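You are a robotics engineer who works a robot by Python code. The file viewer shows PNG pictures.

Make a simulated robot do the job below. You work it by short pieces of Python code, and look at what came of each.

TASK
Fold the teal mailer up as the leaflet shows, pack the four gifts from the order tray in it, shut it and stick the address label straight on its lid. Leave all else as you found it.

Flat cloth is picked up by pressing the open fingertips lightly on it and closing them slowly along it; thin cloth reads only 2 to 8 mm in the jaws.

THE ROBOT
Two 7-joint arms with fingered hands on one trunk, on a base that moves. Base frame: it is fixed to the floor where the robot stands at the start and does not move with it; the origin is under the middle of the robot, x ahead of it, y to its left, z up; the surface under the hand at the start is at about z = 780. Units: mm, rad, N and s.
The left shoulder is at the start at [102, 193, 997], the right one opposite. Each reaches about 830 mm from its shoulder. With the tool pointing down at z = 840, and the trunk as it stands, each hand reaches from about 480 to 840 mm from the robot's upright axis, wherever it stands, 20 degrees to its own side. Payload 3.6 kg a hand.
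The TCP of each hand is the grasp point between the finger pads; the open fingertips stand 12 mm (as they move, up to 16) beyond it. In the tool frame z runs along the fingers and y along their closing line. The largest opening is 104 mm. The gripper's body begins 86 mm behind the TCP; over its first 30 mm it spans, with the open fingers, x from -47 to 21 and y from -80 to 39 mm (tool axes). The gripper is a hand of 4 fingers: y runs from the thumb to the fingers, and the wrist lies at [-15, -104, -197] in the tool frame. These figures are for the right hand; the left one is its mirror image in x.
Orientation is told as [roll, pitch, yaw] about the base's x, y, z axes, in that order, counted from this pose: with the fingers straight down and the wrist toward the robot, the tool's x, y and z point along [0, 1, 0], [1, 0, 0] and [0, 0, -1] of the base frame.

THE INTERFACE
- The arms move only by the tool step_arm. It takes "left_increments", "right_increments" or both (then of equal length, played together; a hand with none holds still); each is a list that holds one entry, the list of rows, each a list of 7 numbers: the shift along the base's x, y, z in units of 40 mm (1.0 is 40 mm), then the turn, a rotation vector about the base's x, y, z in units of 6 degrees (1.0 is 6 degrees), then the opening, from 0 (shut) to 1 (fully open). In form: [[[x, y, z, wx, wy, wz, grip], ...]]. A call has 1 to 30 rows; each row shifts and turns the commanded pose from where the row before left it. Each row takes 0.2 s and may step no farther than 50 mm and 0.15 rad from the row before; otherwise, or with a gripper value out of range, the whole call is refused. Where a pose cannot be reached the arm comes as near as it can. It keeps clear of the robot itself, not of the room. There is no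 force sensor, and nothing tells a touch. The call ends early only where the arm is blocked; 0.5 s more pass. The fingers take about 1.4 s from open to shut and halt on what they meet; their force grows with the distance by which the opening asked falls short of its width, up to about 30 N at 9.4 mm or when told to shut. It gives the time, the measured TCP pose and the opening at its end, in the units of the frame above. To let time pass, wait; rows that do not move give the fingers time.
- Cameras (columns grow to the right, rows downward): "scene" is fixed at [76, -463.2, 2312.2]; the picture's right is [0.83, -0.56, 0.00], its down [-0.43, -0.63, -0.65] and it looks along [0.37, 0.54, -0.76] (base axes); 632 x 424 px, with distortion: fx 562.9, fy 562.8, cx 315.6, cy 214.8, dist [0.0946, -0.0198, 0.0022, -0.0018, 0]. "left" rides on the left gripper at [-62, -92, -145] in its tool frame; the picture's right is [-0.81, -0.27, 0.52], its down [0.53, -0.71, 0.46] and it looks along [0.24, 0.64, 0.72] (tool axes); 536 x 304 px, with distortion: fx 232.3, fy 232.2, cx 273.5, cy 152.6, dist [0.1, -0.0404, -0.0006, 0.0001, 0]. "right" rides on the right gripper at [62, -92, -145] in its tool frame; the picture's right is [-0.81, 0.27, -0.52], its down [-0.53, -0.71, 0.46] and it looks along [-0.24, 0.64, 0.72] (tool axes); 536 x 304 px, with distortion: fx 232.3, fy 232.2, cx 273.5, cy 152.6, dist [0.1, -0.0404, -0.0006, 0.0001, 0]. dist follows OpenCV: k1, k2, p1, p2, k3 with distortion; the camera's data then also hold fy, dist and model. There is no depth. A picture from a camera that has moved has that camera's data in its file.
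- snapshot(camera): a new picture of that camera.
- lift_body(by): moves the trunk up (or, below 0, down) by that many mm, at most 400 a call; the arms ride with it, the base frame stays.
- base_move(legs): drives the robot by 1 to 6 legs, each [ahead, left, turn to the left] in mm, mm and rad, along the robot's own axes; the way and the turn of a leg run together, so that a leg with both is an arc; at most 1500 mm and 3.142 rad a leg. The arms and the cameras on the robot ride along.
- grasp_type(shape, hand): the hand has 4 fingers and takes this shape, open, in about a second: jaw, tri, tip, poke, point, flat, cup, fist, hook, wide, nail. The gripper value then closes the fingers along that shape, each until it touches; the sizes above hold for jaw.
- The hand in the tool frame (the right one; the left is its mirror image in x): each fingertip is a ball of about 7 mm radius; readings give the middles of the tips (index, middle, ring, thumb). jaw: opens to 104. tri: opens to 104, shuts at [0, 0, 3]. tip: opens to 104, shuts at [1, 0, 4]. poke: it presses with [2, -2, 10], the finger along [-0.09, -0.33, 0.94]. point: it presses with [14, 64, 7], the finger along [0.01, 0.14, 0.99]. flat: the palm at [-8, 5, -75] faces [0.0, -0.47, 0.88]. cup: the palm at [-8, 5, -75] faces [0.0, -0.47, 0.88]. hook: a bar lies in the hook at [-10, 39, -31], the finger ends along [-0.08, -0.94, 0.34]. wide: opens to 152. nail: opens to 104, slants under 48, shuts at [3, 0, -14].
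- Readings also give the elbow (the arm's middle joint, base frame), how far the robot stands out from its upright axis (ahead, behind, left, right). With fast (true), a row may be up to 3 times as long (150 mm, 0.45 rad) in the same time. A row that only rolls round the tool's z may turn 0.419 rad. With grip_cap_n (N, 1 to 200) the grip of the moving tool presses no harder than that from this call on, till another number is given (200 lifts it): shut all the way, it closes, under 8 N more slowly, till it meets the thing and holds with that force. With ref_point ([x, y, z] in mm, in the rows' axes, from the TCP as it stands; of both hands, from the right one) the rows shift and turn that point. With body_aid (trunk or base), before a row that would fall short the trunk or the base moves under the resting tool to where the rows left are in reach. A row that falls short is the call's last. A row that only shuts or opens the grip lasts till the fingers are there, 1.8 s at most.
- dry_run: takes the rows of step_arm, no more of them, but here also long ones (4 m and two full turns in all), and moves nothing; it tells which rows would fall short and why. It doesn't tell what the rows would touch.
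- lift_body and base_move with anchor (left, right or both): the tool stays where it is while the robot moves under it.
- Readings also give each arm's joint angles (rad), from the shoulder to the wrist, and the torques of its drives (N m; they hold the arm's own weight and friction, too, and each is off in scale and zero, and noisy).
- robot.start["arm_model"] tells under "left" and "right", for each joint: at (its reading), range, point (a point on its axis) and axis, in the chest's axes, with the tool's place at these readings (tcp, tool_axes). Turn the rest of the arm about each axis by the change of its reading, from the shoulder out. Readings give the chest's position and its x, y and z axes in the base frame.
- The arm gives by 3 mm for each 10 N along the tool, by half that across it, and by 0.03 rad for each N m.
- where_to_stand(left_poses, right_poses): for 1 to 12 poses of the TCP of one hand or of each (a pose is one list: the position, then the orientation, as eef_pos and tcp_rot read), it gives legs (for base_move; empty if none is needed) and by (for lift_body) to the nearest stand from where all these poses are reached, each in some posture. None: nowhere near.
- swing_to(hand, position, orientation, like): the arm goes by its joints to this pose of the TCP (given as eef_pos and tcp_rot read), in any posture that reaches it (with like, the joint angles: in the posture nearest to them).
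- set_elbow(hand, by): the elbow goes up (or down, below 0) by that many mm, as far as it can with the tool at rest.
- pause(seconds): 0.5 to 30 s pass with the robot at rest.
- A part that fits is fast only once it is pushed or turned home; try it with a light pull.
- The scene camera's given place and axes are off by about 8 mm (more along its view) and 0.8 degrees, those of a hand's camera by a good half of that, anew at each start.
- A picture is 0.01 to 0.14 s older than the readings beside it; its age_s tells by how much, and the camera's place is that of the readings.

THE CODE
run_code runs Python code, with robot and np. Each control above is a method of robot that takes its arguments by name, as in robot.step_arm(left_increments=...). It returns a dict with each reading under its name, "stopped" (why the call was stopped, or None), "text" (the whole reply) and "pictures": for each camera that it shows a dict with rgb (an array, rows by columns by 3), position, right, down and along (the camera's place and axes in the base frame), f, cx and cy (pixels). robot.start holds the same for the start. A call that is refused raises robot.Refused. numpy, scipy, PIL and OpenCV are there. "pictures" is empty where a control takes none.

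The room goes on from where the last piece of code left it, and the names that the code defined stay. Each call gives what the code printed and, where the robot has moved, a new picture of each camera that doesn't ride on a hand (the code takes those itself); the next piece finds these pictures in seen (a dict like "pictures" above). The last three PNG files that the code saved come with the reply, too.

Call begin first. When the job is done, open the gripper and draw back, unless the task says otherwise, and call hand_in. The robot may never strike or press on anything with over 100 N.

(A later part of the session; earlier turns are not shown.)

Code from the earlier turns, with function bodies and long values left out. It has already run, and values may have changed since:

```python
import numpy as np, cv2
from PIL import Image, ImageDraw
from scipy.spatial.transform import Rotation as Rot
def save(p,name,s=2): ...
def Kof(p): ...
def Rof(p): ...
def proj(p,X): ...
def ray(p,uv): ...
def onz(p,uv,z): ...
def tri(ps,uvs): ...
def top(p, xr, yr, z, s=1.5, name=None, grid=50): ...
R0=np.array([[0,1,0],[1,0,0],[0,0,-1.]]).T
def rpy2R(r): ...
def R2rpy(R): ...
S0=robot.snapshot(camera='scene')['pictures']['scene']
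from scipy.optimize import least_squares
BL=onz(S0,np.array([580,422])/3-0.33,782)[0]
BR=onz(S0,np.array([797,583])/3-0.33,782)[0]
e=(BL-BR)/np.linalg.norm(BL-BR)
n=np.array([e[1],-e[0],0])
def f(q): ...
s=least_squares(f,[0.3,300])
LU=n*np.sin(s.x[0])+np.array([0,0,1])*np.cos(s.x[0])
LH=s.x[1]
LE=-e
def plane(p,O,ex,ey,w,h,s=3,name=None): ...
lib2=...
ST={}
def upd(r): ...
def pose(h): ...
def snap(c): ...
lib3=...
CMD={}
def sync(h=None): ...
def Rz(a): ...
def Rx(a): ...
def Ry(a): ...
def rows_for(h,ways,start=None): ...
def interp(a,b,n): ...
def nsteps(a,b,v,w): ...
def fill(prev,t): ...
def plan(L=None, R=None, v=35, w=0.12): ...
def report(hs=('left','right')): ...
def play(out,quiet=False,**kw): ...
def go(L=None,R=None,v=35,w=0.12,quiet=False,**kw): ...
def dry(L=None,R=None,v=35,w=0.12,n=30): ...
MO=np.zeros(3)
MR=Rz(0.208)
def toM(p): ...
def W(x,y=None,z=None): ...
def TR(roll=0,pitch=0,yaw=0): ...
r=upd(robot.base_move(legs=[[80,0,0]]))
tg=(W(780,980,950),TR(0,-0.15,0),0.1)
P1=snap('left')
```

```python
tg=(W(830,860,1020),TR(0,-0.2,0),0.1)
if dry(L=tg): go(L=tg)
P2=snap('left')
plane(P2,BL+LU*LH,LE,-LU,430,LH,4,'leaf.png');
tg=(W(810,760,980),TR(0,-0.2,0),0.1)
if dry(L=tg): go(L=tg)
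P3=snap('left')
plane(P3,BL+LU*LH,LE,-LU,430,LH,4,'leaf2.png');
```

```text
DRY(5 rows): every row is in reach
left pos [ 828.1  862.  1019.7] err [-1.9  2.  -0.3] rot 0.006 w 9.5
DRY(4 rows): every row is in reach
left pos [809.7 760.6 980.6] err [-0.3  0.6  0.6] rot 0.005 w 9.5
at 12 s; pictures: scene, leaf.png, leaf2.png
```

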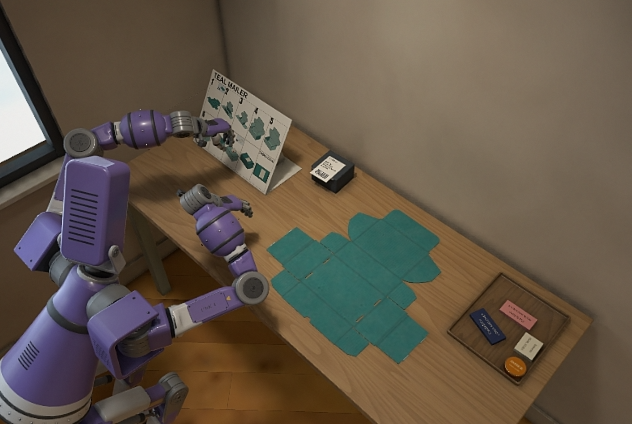

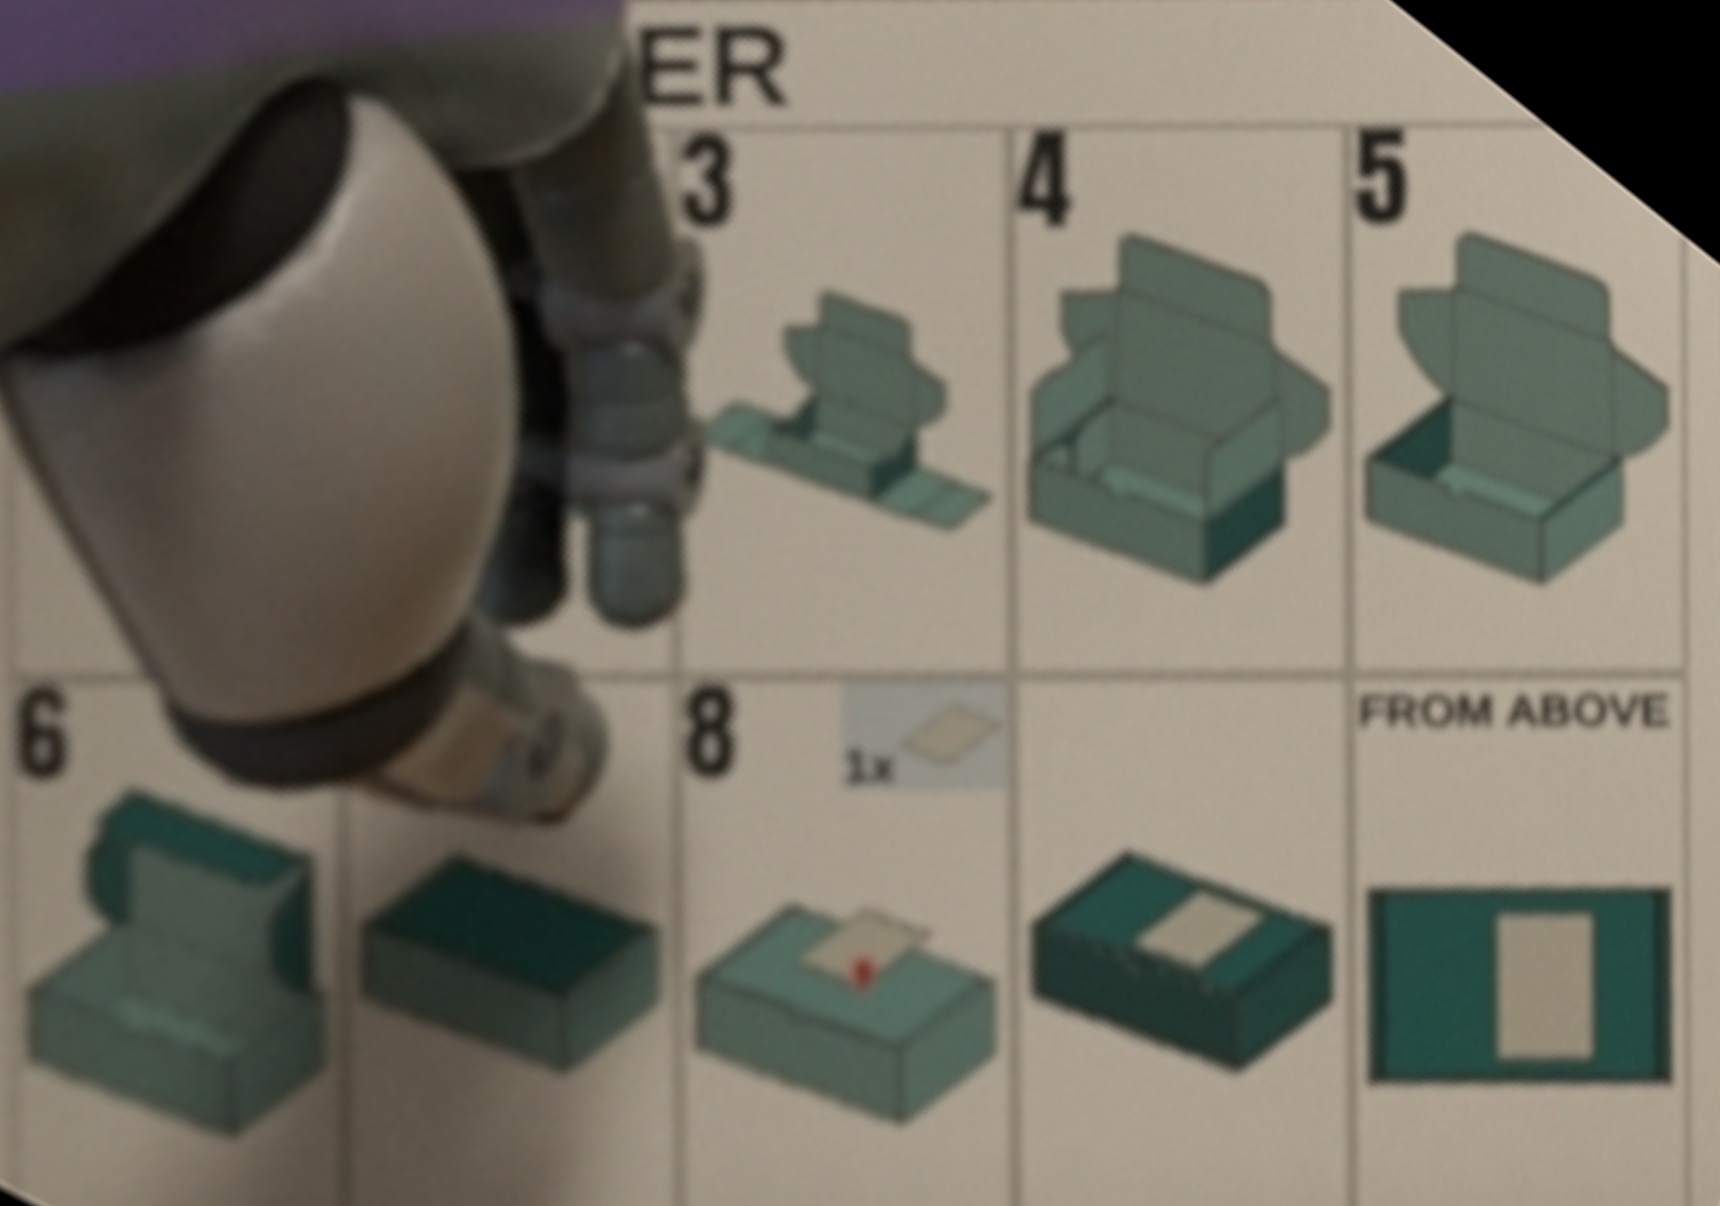

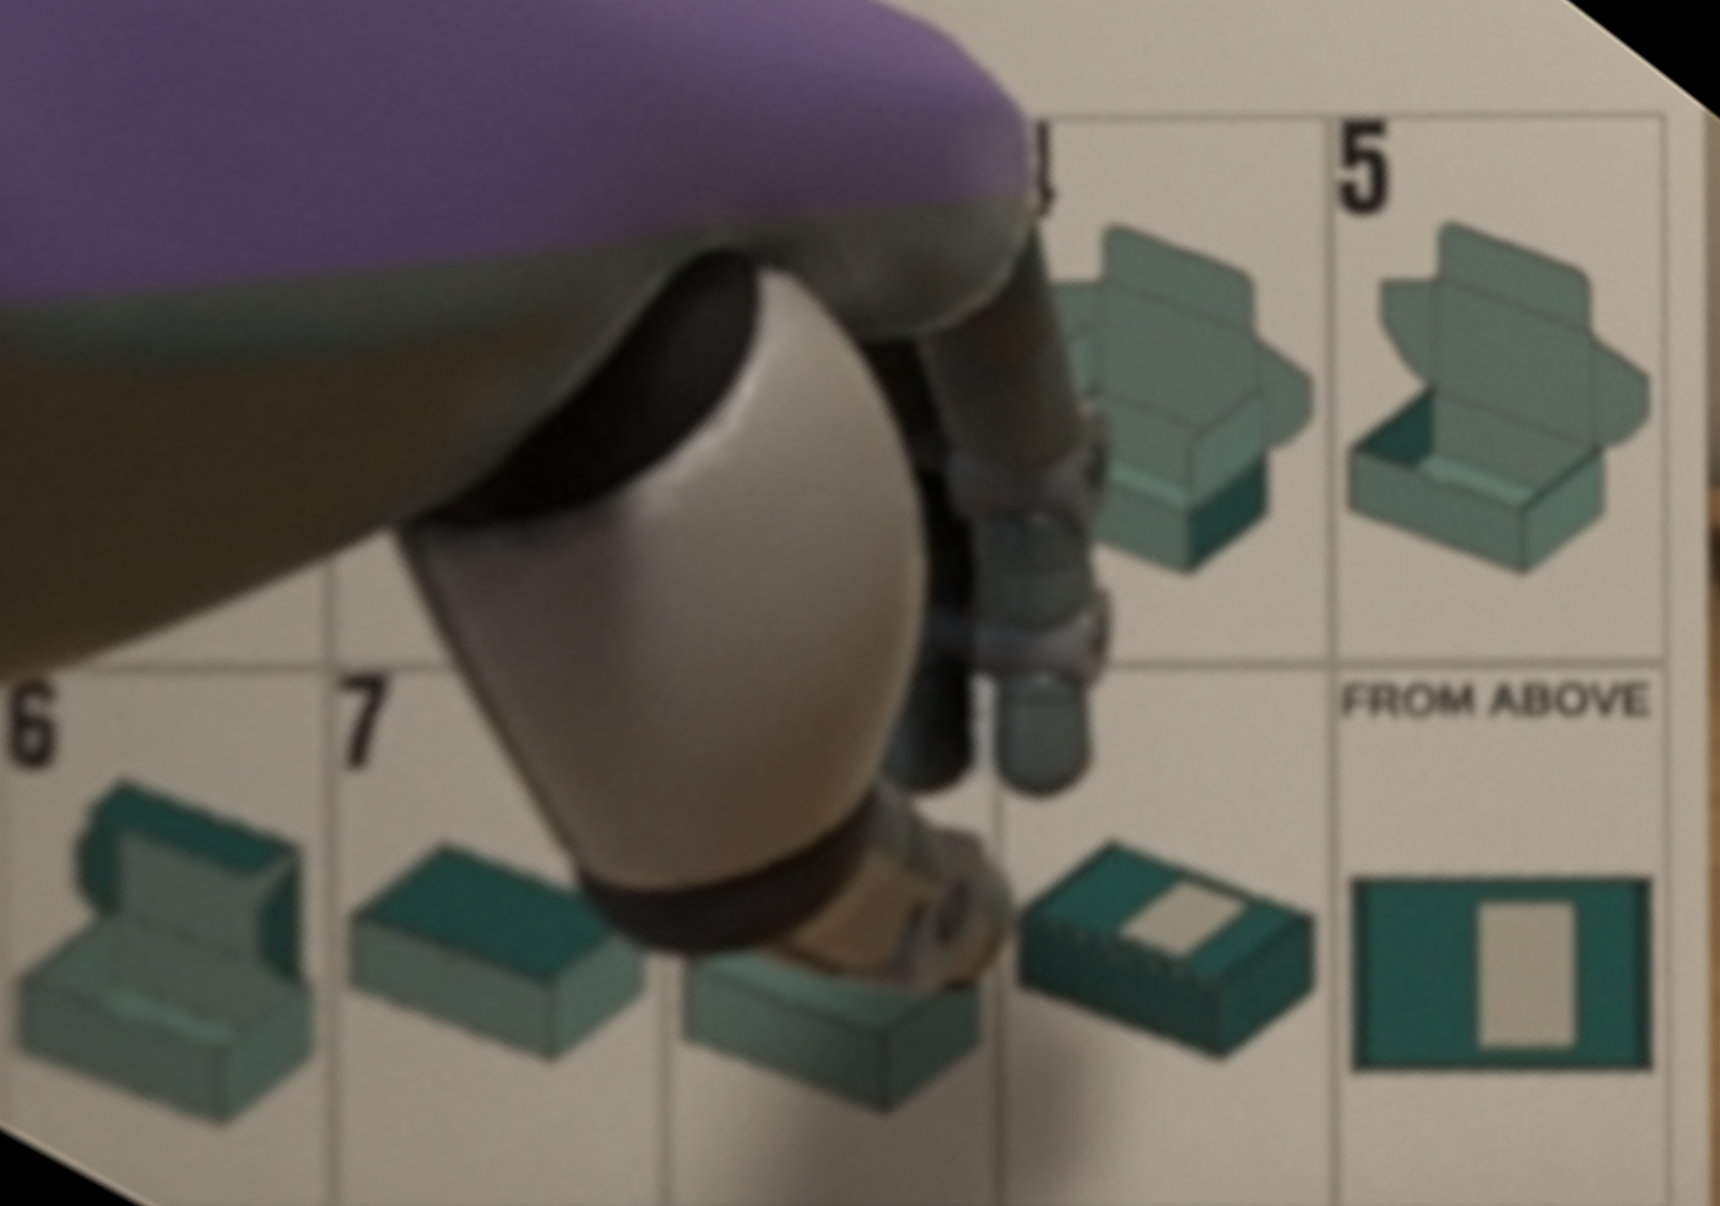

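```python
print(toM(np.r_[ST['robot x, y, heading'][:2],0]))
go(L=(W(680,800,1000),TR(0,0,0),1.0),R=(W(680,320,1000),TR(0,0,0),1.0))
r=upd(robot.base_move(legs=[[0,-395,-0.02]])); sync(); print(r['text'])
print(toM(np.r_[ST['robot x, y, heading'][:2],0]))
PL=snap('left');PR=snap('right'); save(PL,'left.png'); save(PR,'right.png')
```

```text
[ 77.75736702 559.70682672   0.        ]
left pos [678.4 802.4 999. ] err [-1.6  2.4 -1. ] rot 0.005 w 77.9
right pos [ 678.9  320.7 1000.6] err [-1.1  0.7  0.6] rot 0.004 w 103.6
clock: 18.7
left_eef_pos: [582.5, 531.9, 999.4]
left_tcp_rot: [0.001, 0.001, 0.19]
left_width: 96.2
left_shape: jaw
left_fingertips: [[-5.7, 57.8, 2.8], [11.6, 60.2, 3.7], [28.3, 58.8, 0.2], [-0.3, -58.6, 0.6]]
left_joint angles: [-0.063, 2.272, 1.068, 1.66, 1.669, -1.208, 0.74]
left_joint torques: [12.44, 5.16, 7.08, -3.21, -0.36, 0.55, 0.05]
left_elbow: [217.5, 638.3, 1144.3]
right_eef_pos: [674.7, 57.2, 1000.0]
right_tcp_rot: [-0.003, -0.005, 0.186]
right_width: 103.6
right_shape: jaw
right_fingertips: [[5.4, 58.6, 3.5], [-11.5, 59.3, 4.7], [-28.1, 59.2, -0.5], [-0.1, -59.5, 1.3]]
right_joint angles: [2.368, 0.874, -1.054, 1.663, 1.248, -1.698, 0.686]
right_joint torques: [13.67, -3.14, 5.4, -1.48, -0.26, 0.49, -0.06]
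right_elbow: [432.5, -167.7, 1032.4]
trunk travel left (down, up): [-218.0, 318.0]
robot x, y, heading: [37.2, 176.0, 0.19]
stands out: [677.0, 295.0, 491.0, 492.0]
chest position: [125.5, 196.3, 1002.5]
chest axes: [[0.7687, 0.1495, -0.6218], [-0.1912, 0.9816, -0.0003], [0.6103, 0.1191, 0.7831]]
[ 72.74278901 164.52454725   0.        ]
at 21 s; pictures: scene, left.png, right.png
```

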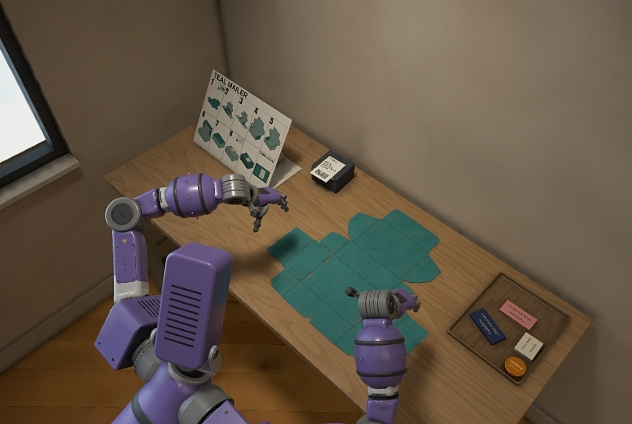

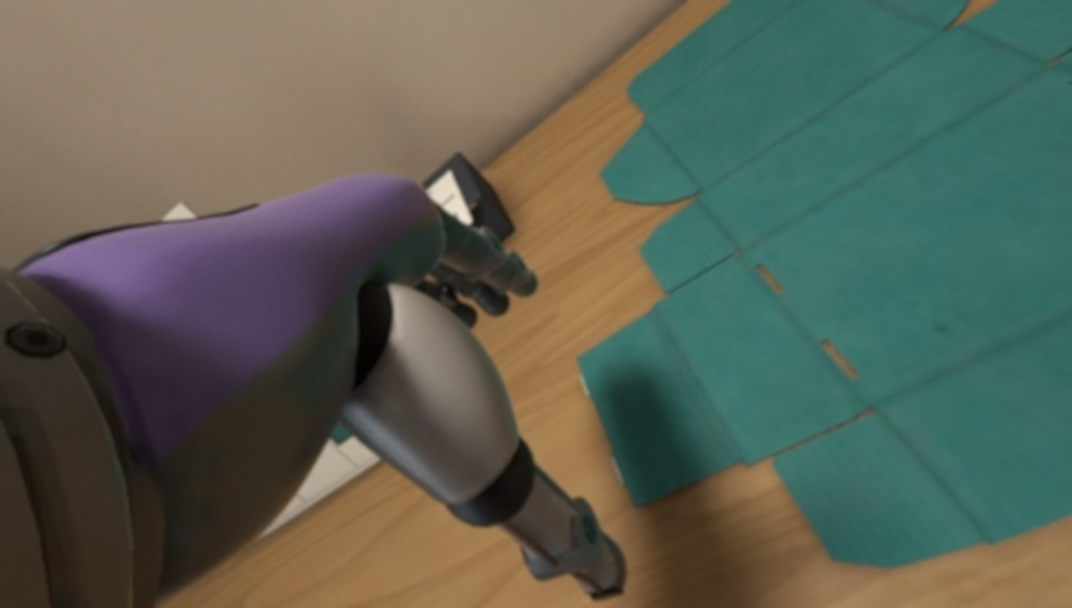

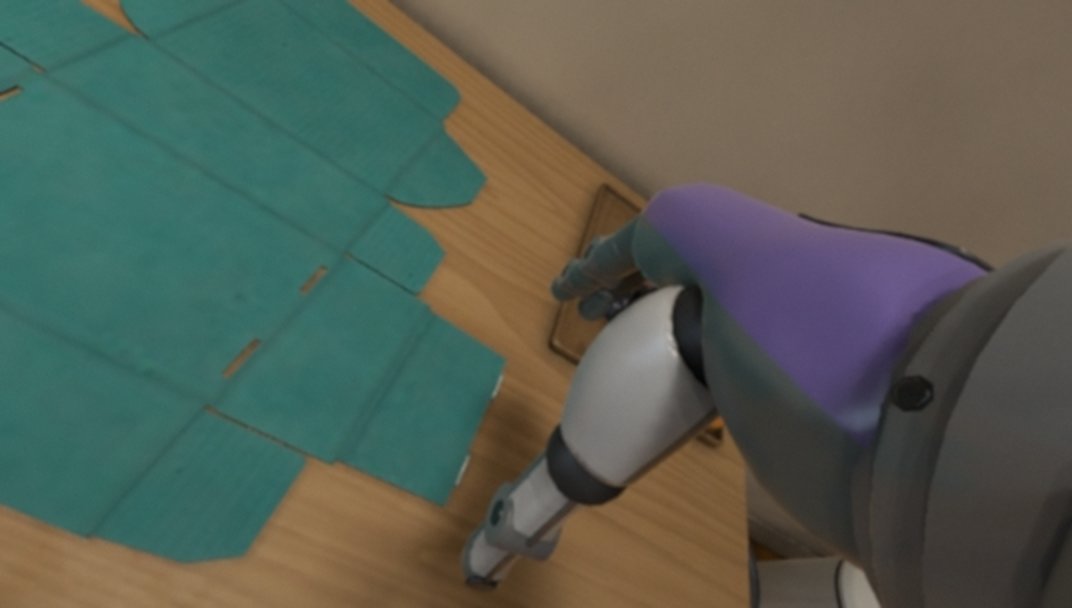

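```python
def snap(c):
    r=robot.snapshot(camera=c); p=r['pictures'][c]; p['cam']=c
    if c!='scene': p['tp'],p['tR']=pose(c)
    return p
SH=[]
def both():
    upd(robot.pause(seconds=0.5))
    a,b=snap('left'),snap('right'); SH.extend([a,b]); return a,b
both()
for (x,y,z,ro,pi,ya) in [(720,180,1080,0,0.3,0),(680,260,930,0,0.2,0),(620,140,900,0,0,-0.0),(800,150,950,0,0.2,-0.4),(720,330,900,-0.2,0.0,-0.6)]:
    L=(W(x,164+y,z),TR(ro,pi,ya),1); R=(W(x,164-y,z),TR(-ro,pi,-ya),1)
    if dry(L=L,R=R):
        go(L=L,R=R); both()
def sheet(ps,name,cols=2,s=1.5):
    ims=[cv2.resize(p['rgb'] if isinstance(p,dict) else p,None,fx=s,fy=s,interpolation=cv2.INTER_CUBIC) for p in ps]
    while len(ims)%cols: ims.append(ims[0]*0)
    Image.fromarray(np.vstack([np.hstack(ims[i:i+cols]) for i in range(0,len(ims),cols)])).save(name)
sheet(SH[2:],'sheet.png')
```

```text
DRY(4 rows): left hand would fall short: row 3, 4 (row 3: joint 2 at its end (1 is at the shoulder); short by 9.0 mm and 0.017 rad; another posture of the arm reaches the last pose; with body_aid the robot looks for a place from which the rows are in reach)
DRY(3 rows): every row is in reach
left pos [679.2 421.5 932.4] err [-0.8 -2.5  2.4] rot 0.007 w 96.2
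right pos [679.8 -96.5 930.6] err [-0.2 -0.5  0.6] rot 0.003 w 103.6
DRY(4 rows): every row is in reach
left pos [619.2 302.4 898.9] err [-0.8 -1.6 -1.1] rot 0.008 w 96.2
right pos [619.8  23.2 900.9] err [-0.2 -0.8  0.9] rot 0.005 w 103.6
DRY(6 rows): left hand would fall short: row 5, 6 (row 5: joint 2 at its end (1 is at the shoulder); short by 22.0 mm and 0.052 rad; another posture of the arm reaches the last pose; with body_aid the robot looks for a place from which the rows are in reach)
DRY(7 rows): every row is in reach
left pos [720.7 492.2 899.9] err [ 0.7 -1.8 -0.1] rot 0.007 w 96.2
right pos [ 719.2 -165.5  901.2] err [-0.8  0.5  1.2] rot 0.004 w 103.6
at 40 s; pictures: scene, sheet.png
```

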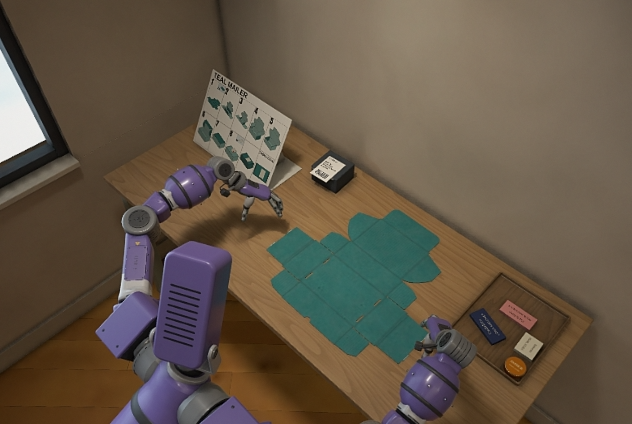

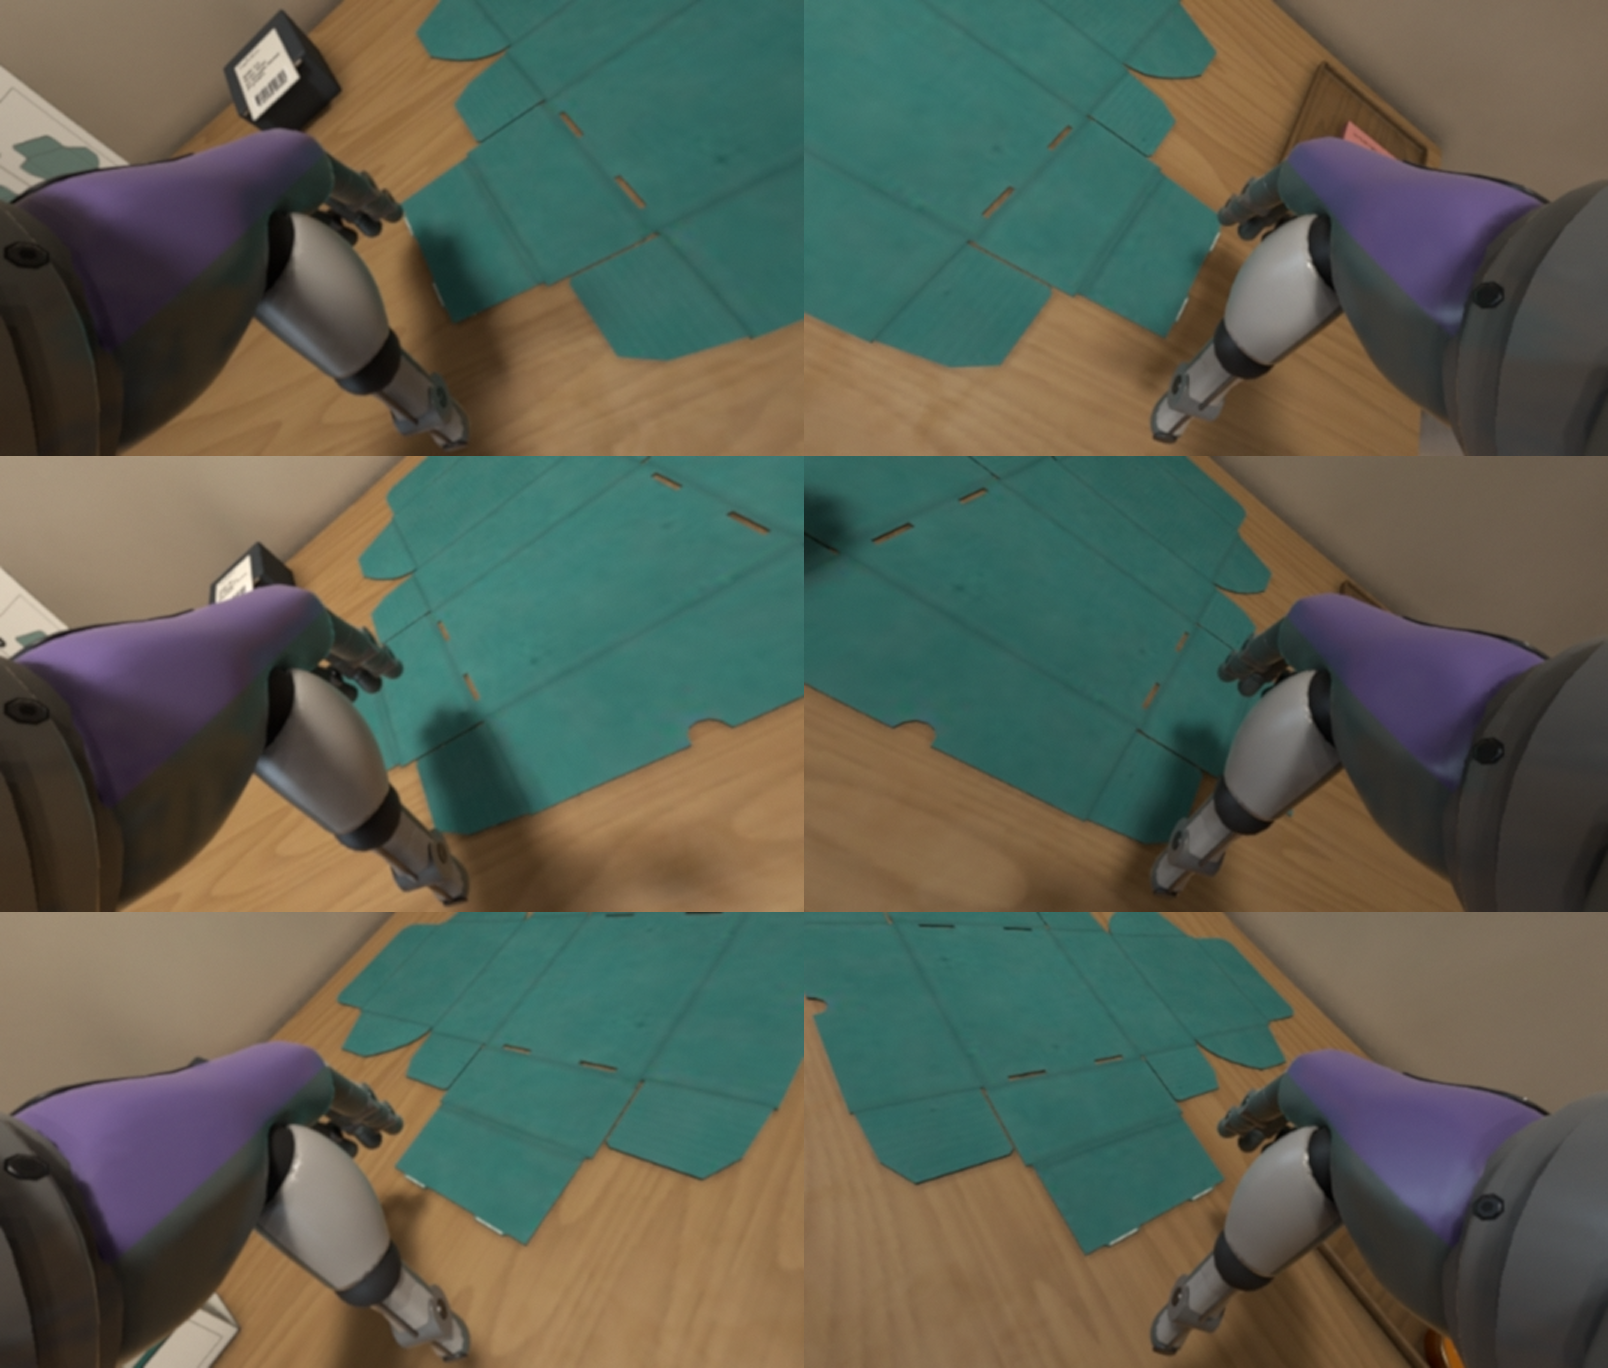

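```python
S1=snap('scene'); S0['cam']='scene'
def handmask(c):
    m=np.ones((304,536),np.uint8)
    pl=np.array([(0,120),(130,95),(190,80),(220,90),(275,130),(275,160),(258,170),(270,215),(320,265),(320,304),(270,304),(230,262),(175,222),(90,304),(0,304)])
    if c=='right': pl=np.array([(536,112),(480,120),(400,100),(345,85),(315,100),(270,135),(272,165),(285,170),(270,225),(225,275),(228,304),(265,304),(300,262),(357,222),(430,304),(536,304)])
    cv2.fillPoly(m,[pl.astype(np.int32)],0); m=cv2.erode(m,np.ones((7,7),np.uint8),borderValue=0)
    return m
XR=(480,1150);YR=(-20,660);SC=1.5
def rect(p,z=782):
    im=top(p,XR,YR,z,SC,grid=0)
    q=dict(p); m=handmask(p['cam']) if p['cam']!='scene' else np.ones(p['rgb'].shape[:2],np.uint8)
    q['rgb']=m*255; mk=top(q,XR,YR,z,SC,grid=0)>200
    return im,mk
def r2w(c,r,z=782): return np.array([XR[1]-r/SC,YR[1]-c/SC,z])
RE=[rect(p) for p in SH+[S0]]
sheet([im*mk[...,None] for im,mk in RE],'sheet.png',3,0.6)
```

```text
at 42 s; pictures: sheet.png
```

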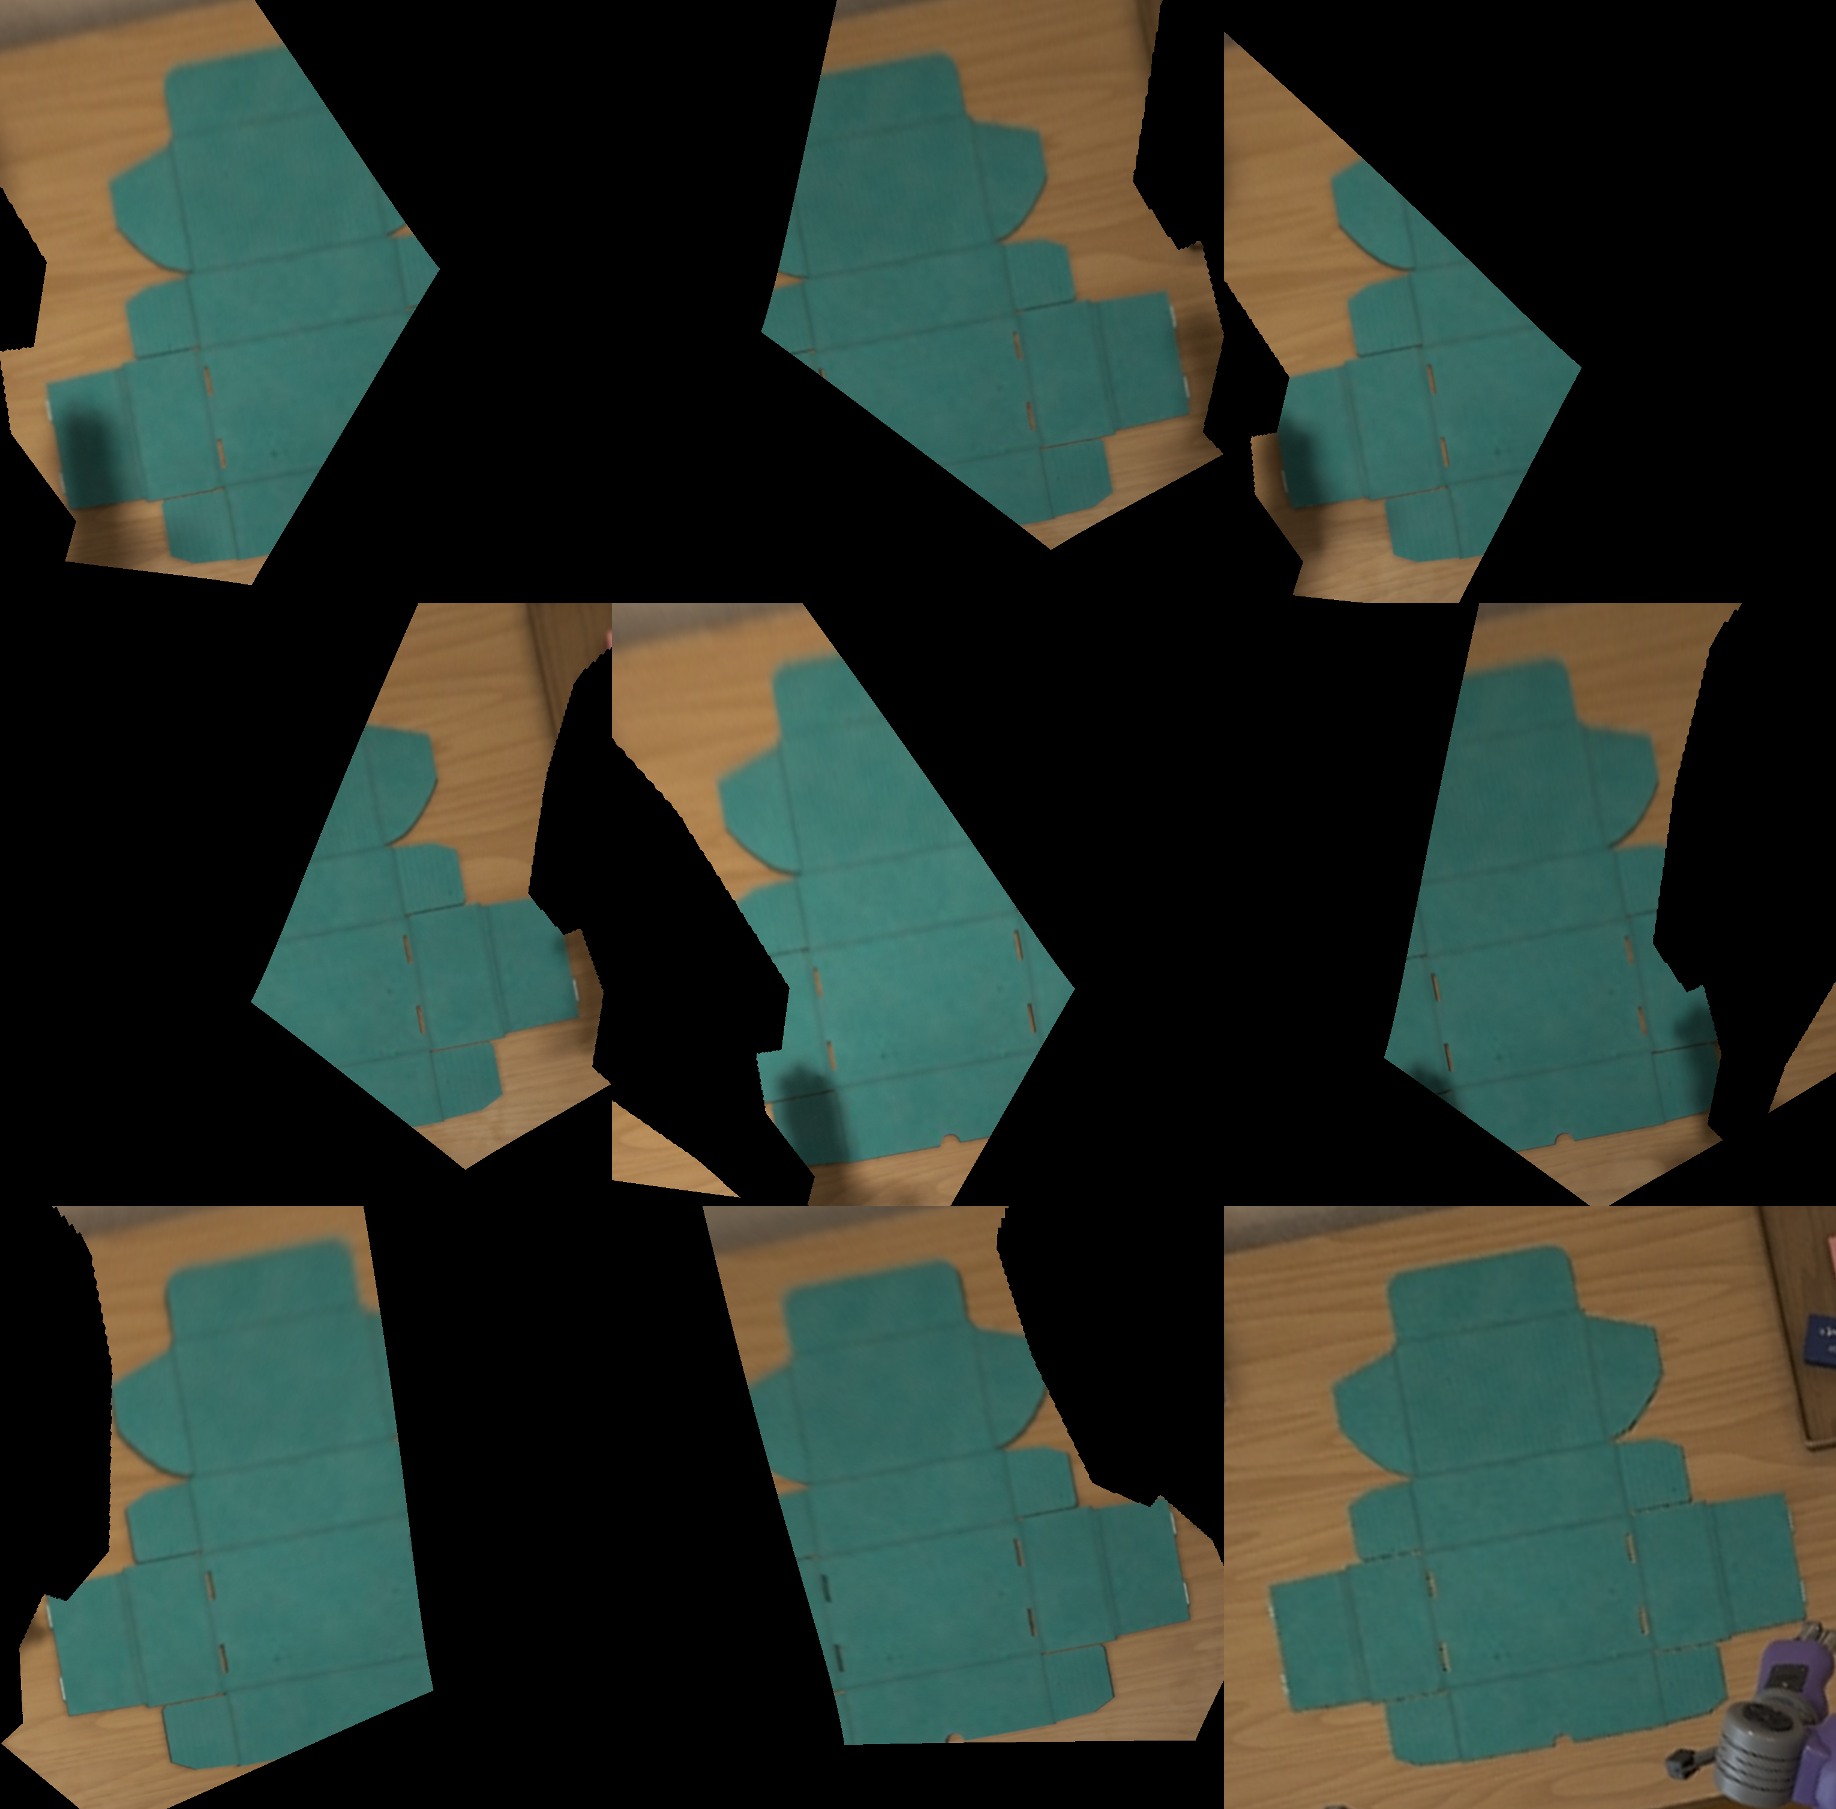

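```python
CAL={c:np.zeros(6) for c in ('left','right','scene')}
def fixp(p,cal=None):
    cal=cal or CAL
    q=dict(p); raw=p.get('raw') or (np.array(p['position'],float),Rof(p)); q['raw']=raw
    d=cal[p['cam']]; R=Rot.from_rotvec(d[3:]).as_matrix()@raw[1]
    q['position']=raw[0]+raw[1].T@d[:3]; q['right'],q['down'],q['along']=R
    return q
def feat(im):
    f=im.astype(np.float32); s=f.sum(2)+1
    a=(f[...,1]-f[...,0])/s*3; l=np.log(s); l=cv2.GaussianBlur(l,(0,0),1.5)-cv2.GaussianBlur(l,(0,0),8)
    return np.dstack([cv2.GaussianBlur(a,(0,0),1.5),l*2.0]).astype(np.float32)
def tracks(PS,srch=22,H=24):
    RE=[rect(p) for p in PS]; F=[feat(im) for im,mk in RE]
    MK=[cv2.erode(mk.astype(np.uint8),np.ones((2*H+5,2*H+5),np.uint8),borderValue=0) for im,mk in RE]
    MK[-1][680:,780:]=0
    TRK=[]
    for i in range(len(PS)-1):
        pts=cv2.goodFeaturesToTrack(F[i][...,0],40,0.03,25,mask=MK[i],blockSize=15)
        for c,r in pts.reshape(-1,2).astype(int):
            T=F[i][r-H:r+H+1,c-H:c+H+1]; obs=[(i,proj(PS[i],r2w(c,r)))]
            for j in range(len(PS)):
                if j==i or not MK[j][r,c]: continue
                r0,c0=r-H-srch,c-H-srch
                if r0<0 or c0<0: continue
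                A=F[j][r0:r+H+srch+1,c0:c+H+srch+1]
                m=cv2.matchTemplate(A,T,cv2.TM_CCOEFF_NORMED); _,mx,_,(u,v)=cv2.minMaxLoc(m)
                if mx<0.85 or u in(0,m.shape[1]-1) or v in (0,m.shape[0]-1): continue
                du=0.5*(m[v,u-1]-m[v,u+1])/(m[v,u-1]-2*m[v,u]+m[v,u+1]); dv=0.5*(m[v-1,u]-m[v+1,u])/(m[v-1,u]-2*m[v,u]+m[v+1,u])
                obs.append((j,proj(PS[j],r2w(c0+H+u+du,r0+H+v+dv))))
            if len(obs)>=2: TRK.append((r2w(c,r),obs))
    return TRK
def BA(PS,TRK):
    byim=[[(k,uv) for k,(X,obs) in enumerate(TRK) for j,uv in obs if j==i] for i in range(len(PS))]
    ks=[np.array([k for k,_ in b]) for b in byim]; uvs=[np.array([u for _,u in b]) for b in byim]
    def res(x,ret=False):
        cal={c:x[6*i:6*i+6]*np.array([1,1,1,.001,.001,.001]) for i,c in enumerate(('left','right','scene'))}; z=x[18]
        Q=[fixp(p,cal) for p in PS]
        acc=np.zeros((len(TRK),3)); wt=np.zeros(len(TRK))
        for q,k,uv in zip(Q,ks,uvs):
            X=onz(q,uv,z); w=(q['f']/np.linalg.norm(X-q['position'],axis=1))**2; acc[k]+=X*w[:,None]; wt[k]+=w
        X=acc/wt[:,None]
        rr=[(proj(q,X[k])-uv).ravel() for q,k,uv in zip(Q,ks,uvs)]
        if ret: return cal,z,[np.round(np.median(np.abs(r)),2) for r in rr]
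        pri=x[:18]/np.array([3,3,3,6,6,6]*2+[6,6,10,10,10,10])
        return np.r_[np.concatenate(rr)/1.5,pri]
    x0=np.r_[np.zeros(18),782.]
    print('before',res(x0,True)[2])
    s=least_squares(res,x0,loss='soft_l1',f_scale=0.6); return res(s.x,True)
PS=SH+[S0]
for it in range(2):
    PS=[fixp(p) for p in PS]; TRK=tracks(PS,22 if it==0 else 10); cal,zb,e=BA(PS,TRK); CAL.update(cal); print(len(TRK),zb,e,{k:np.round(v,4) for k,v in cal.items()})
```

```text
before [np.float64(0.48), np.float64(0.54), np.float64(0.4), np.float64(0.56), np.float64(0.79), np.float64(0.81), np.float64(0.71), np.float64(0.42), np.float64(0.75)]
151 776.693396153682 [np.float64(0.29), np.float64(0.32), np.float64(0.22), np.float64(0.32), np.float64(0.18), np.float64(0.27), np.float64(0.17), np.float64(0.23), np.float64(0.12)] {'left': array([ 4.9178e+00,  3.7737e+00,  5.5362e+00,  4.0000e-03,  1.8000e-03,
       -4.9000e-03]), 'right': array([-4.0057e+00,  1.2777e+00, -5.5817e+00,  2.1000e-03, -4.5000e-03,
        1.7000e-03]), 'scene': array([-1.54210e+00, -6.11300e-01,  1.23661e+01,  3.70000e-03,
        3.00000e-03,  1.70000e-03])}
before [np.float64(0.46), np.float64(0.58), np.float64(0.53), np.float64(0.63), np.float64(0.68), np.float64(0.82), np.float64(0.66), np.float64(0.32), np.float64(0.74)]
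149 776.579764489769 [np.float64(0.24), np.float64(0.32), np.float64(0.23), np.float64(0.33), np.float64(0.15), np.float64(0.23), np.float64(0.14), np.float64(0.19), np.float64(0.1)] {'left': array([ 5.5812e+00,  3.2981e+00,  5.8413e+00,  5.6000e-03,  3.4000e-03,
       -6.0000e-03]), 'right': array([-4.3035e+00,  7.3440e-01, -5.5222e+00,  4.2000e-03, -4.6000e-03,
        2.0000e-03]), 'scene': array([-1.02840e+00, -3.30600e-01,  1.38201e+01,  3.80000e-03,
        3.40000e-03,  1.50000e-03])}
at 42 s; pictures: none, as the robot has not moved
```

```python
_snap=snap
def snap(c): return fixp(_snap(c))
PS=[fixp(p) for p in PS]
ZB=776.6
def topM(ps,xr,yr,z,s=2.5,name=None,grid=20):
    # z is world z ; x,y in M
    if isinstance(ps,dict): ps=[ps]
    xs=np.arange(xr[1],xr[0],-1/s); ys=np.arange(yr[1],yr[0],-1/s)
    X,Y=np.meshgrid(xs,ys,indexing='ij'); P=W(np.stack([X,Y,0*X],-1)); P[...,2]=z
    acc=0;wt=1e-30
    for p in ps:
        uv=proj(p,P).astype(np.float32)
        im=cv2.remap(p['rgb'],uv[...,0],uv[...,1],cv2.INTER_CUBIC).astype(float)
        m=handmask(p['cam']) if (p['cam']!='scene' and len(ps)>1) else np.ones(p['rgb'].shape[:2],np.uint8)
        mk=cv2.remap(m.astype(np.float32),uv[...,0],uv[...,1],cv2.INTER_LINEAR)>0.99
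        d=np.linalg.norm(P-p['position'],axis=-1); w=mk*(p['f']/d*((p['position'][2]-z)/d))**4
        acc=acc+im*w[...,None]; wt=wt+w
    im=np.ascontiguousarray(np.clip(acc/wt[...,None]*1.3,0,255).astype(np.uint8))
    if grid:
        ov=im.copy()
        gx=range(int(np.ceil(xr[0]/grid))*grid,int(xr[1])+1,grid); gy=range(int(np.ceil(yr[0]/grid))*grid,int(yr[1])+1,grid)
        for x in gx: r=int(round((xr[1]-x)*s)); cv2.line(ov,(0,r),(im.shape[1],r),(255,255,0),1)
        for y in gy: c=int(round((yr[1]-y)*s)); cv2.line(ov,(c,0),(c,im.shape[0]),(255,255,0),1)
        im=cv2.addWeighted(im,0.85,ov,0.15,0)
        for x in gx: cv2.putText(im,str(x),(0,int(round((xr[1]-x)*s))),0,0.4,(255,255,255),1)
        for y in gy: cv2.putText(im,str(y),(int(round((yr[1]-y)*s)),10),0,0.4,(255,255,255),1)
    if name: Image.fromarray(im).save(name)
    return im
MO=np.array([710,315,0.]); MR=Rz(0.18)
topM(PS[:-1],(-200,440),(-340,340),ZB,2.5,'top.png');
```

```text
at 42 s; pictures: top.png
```

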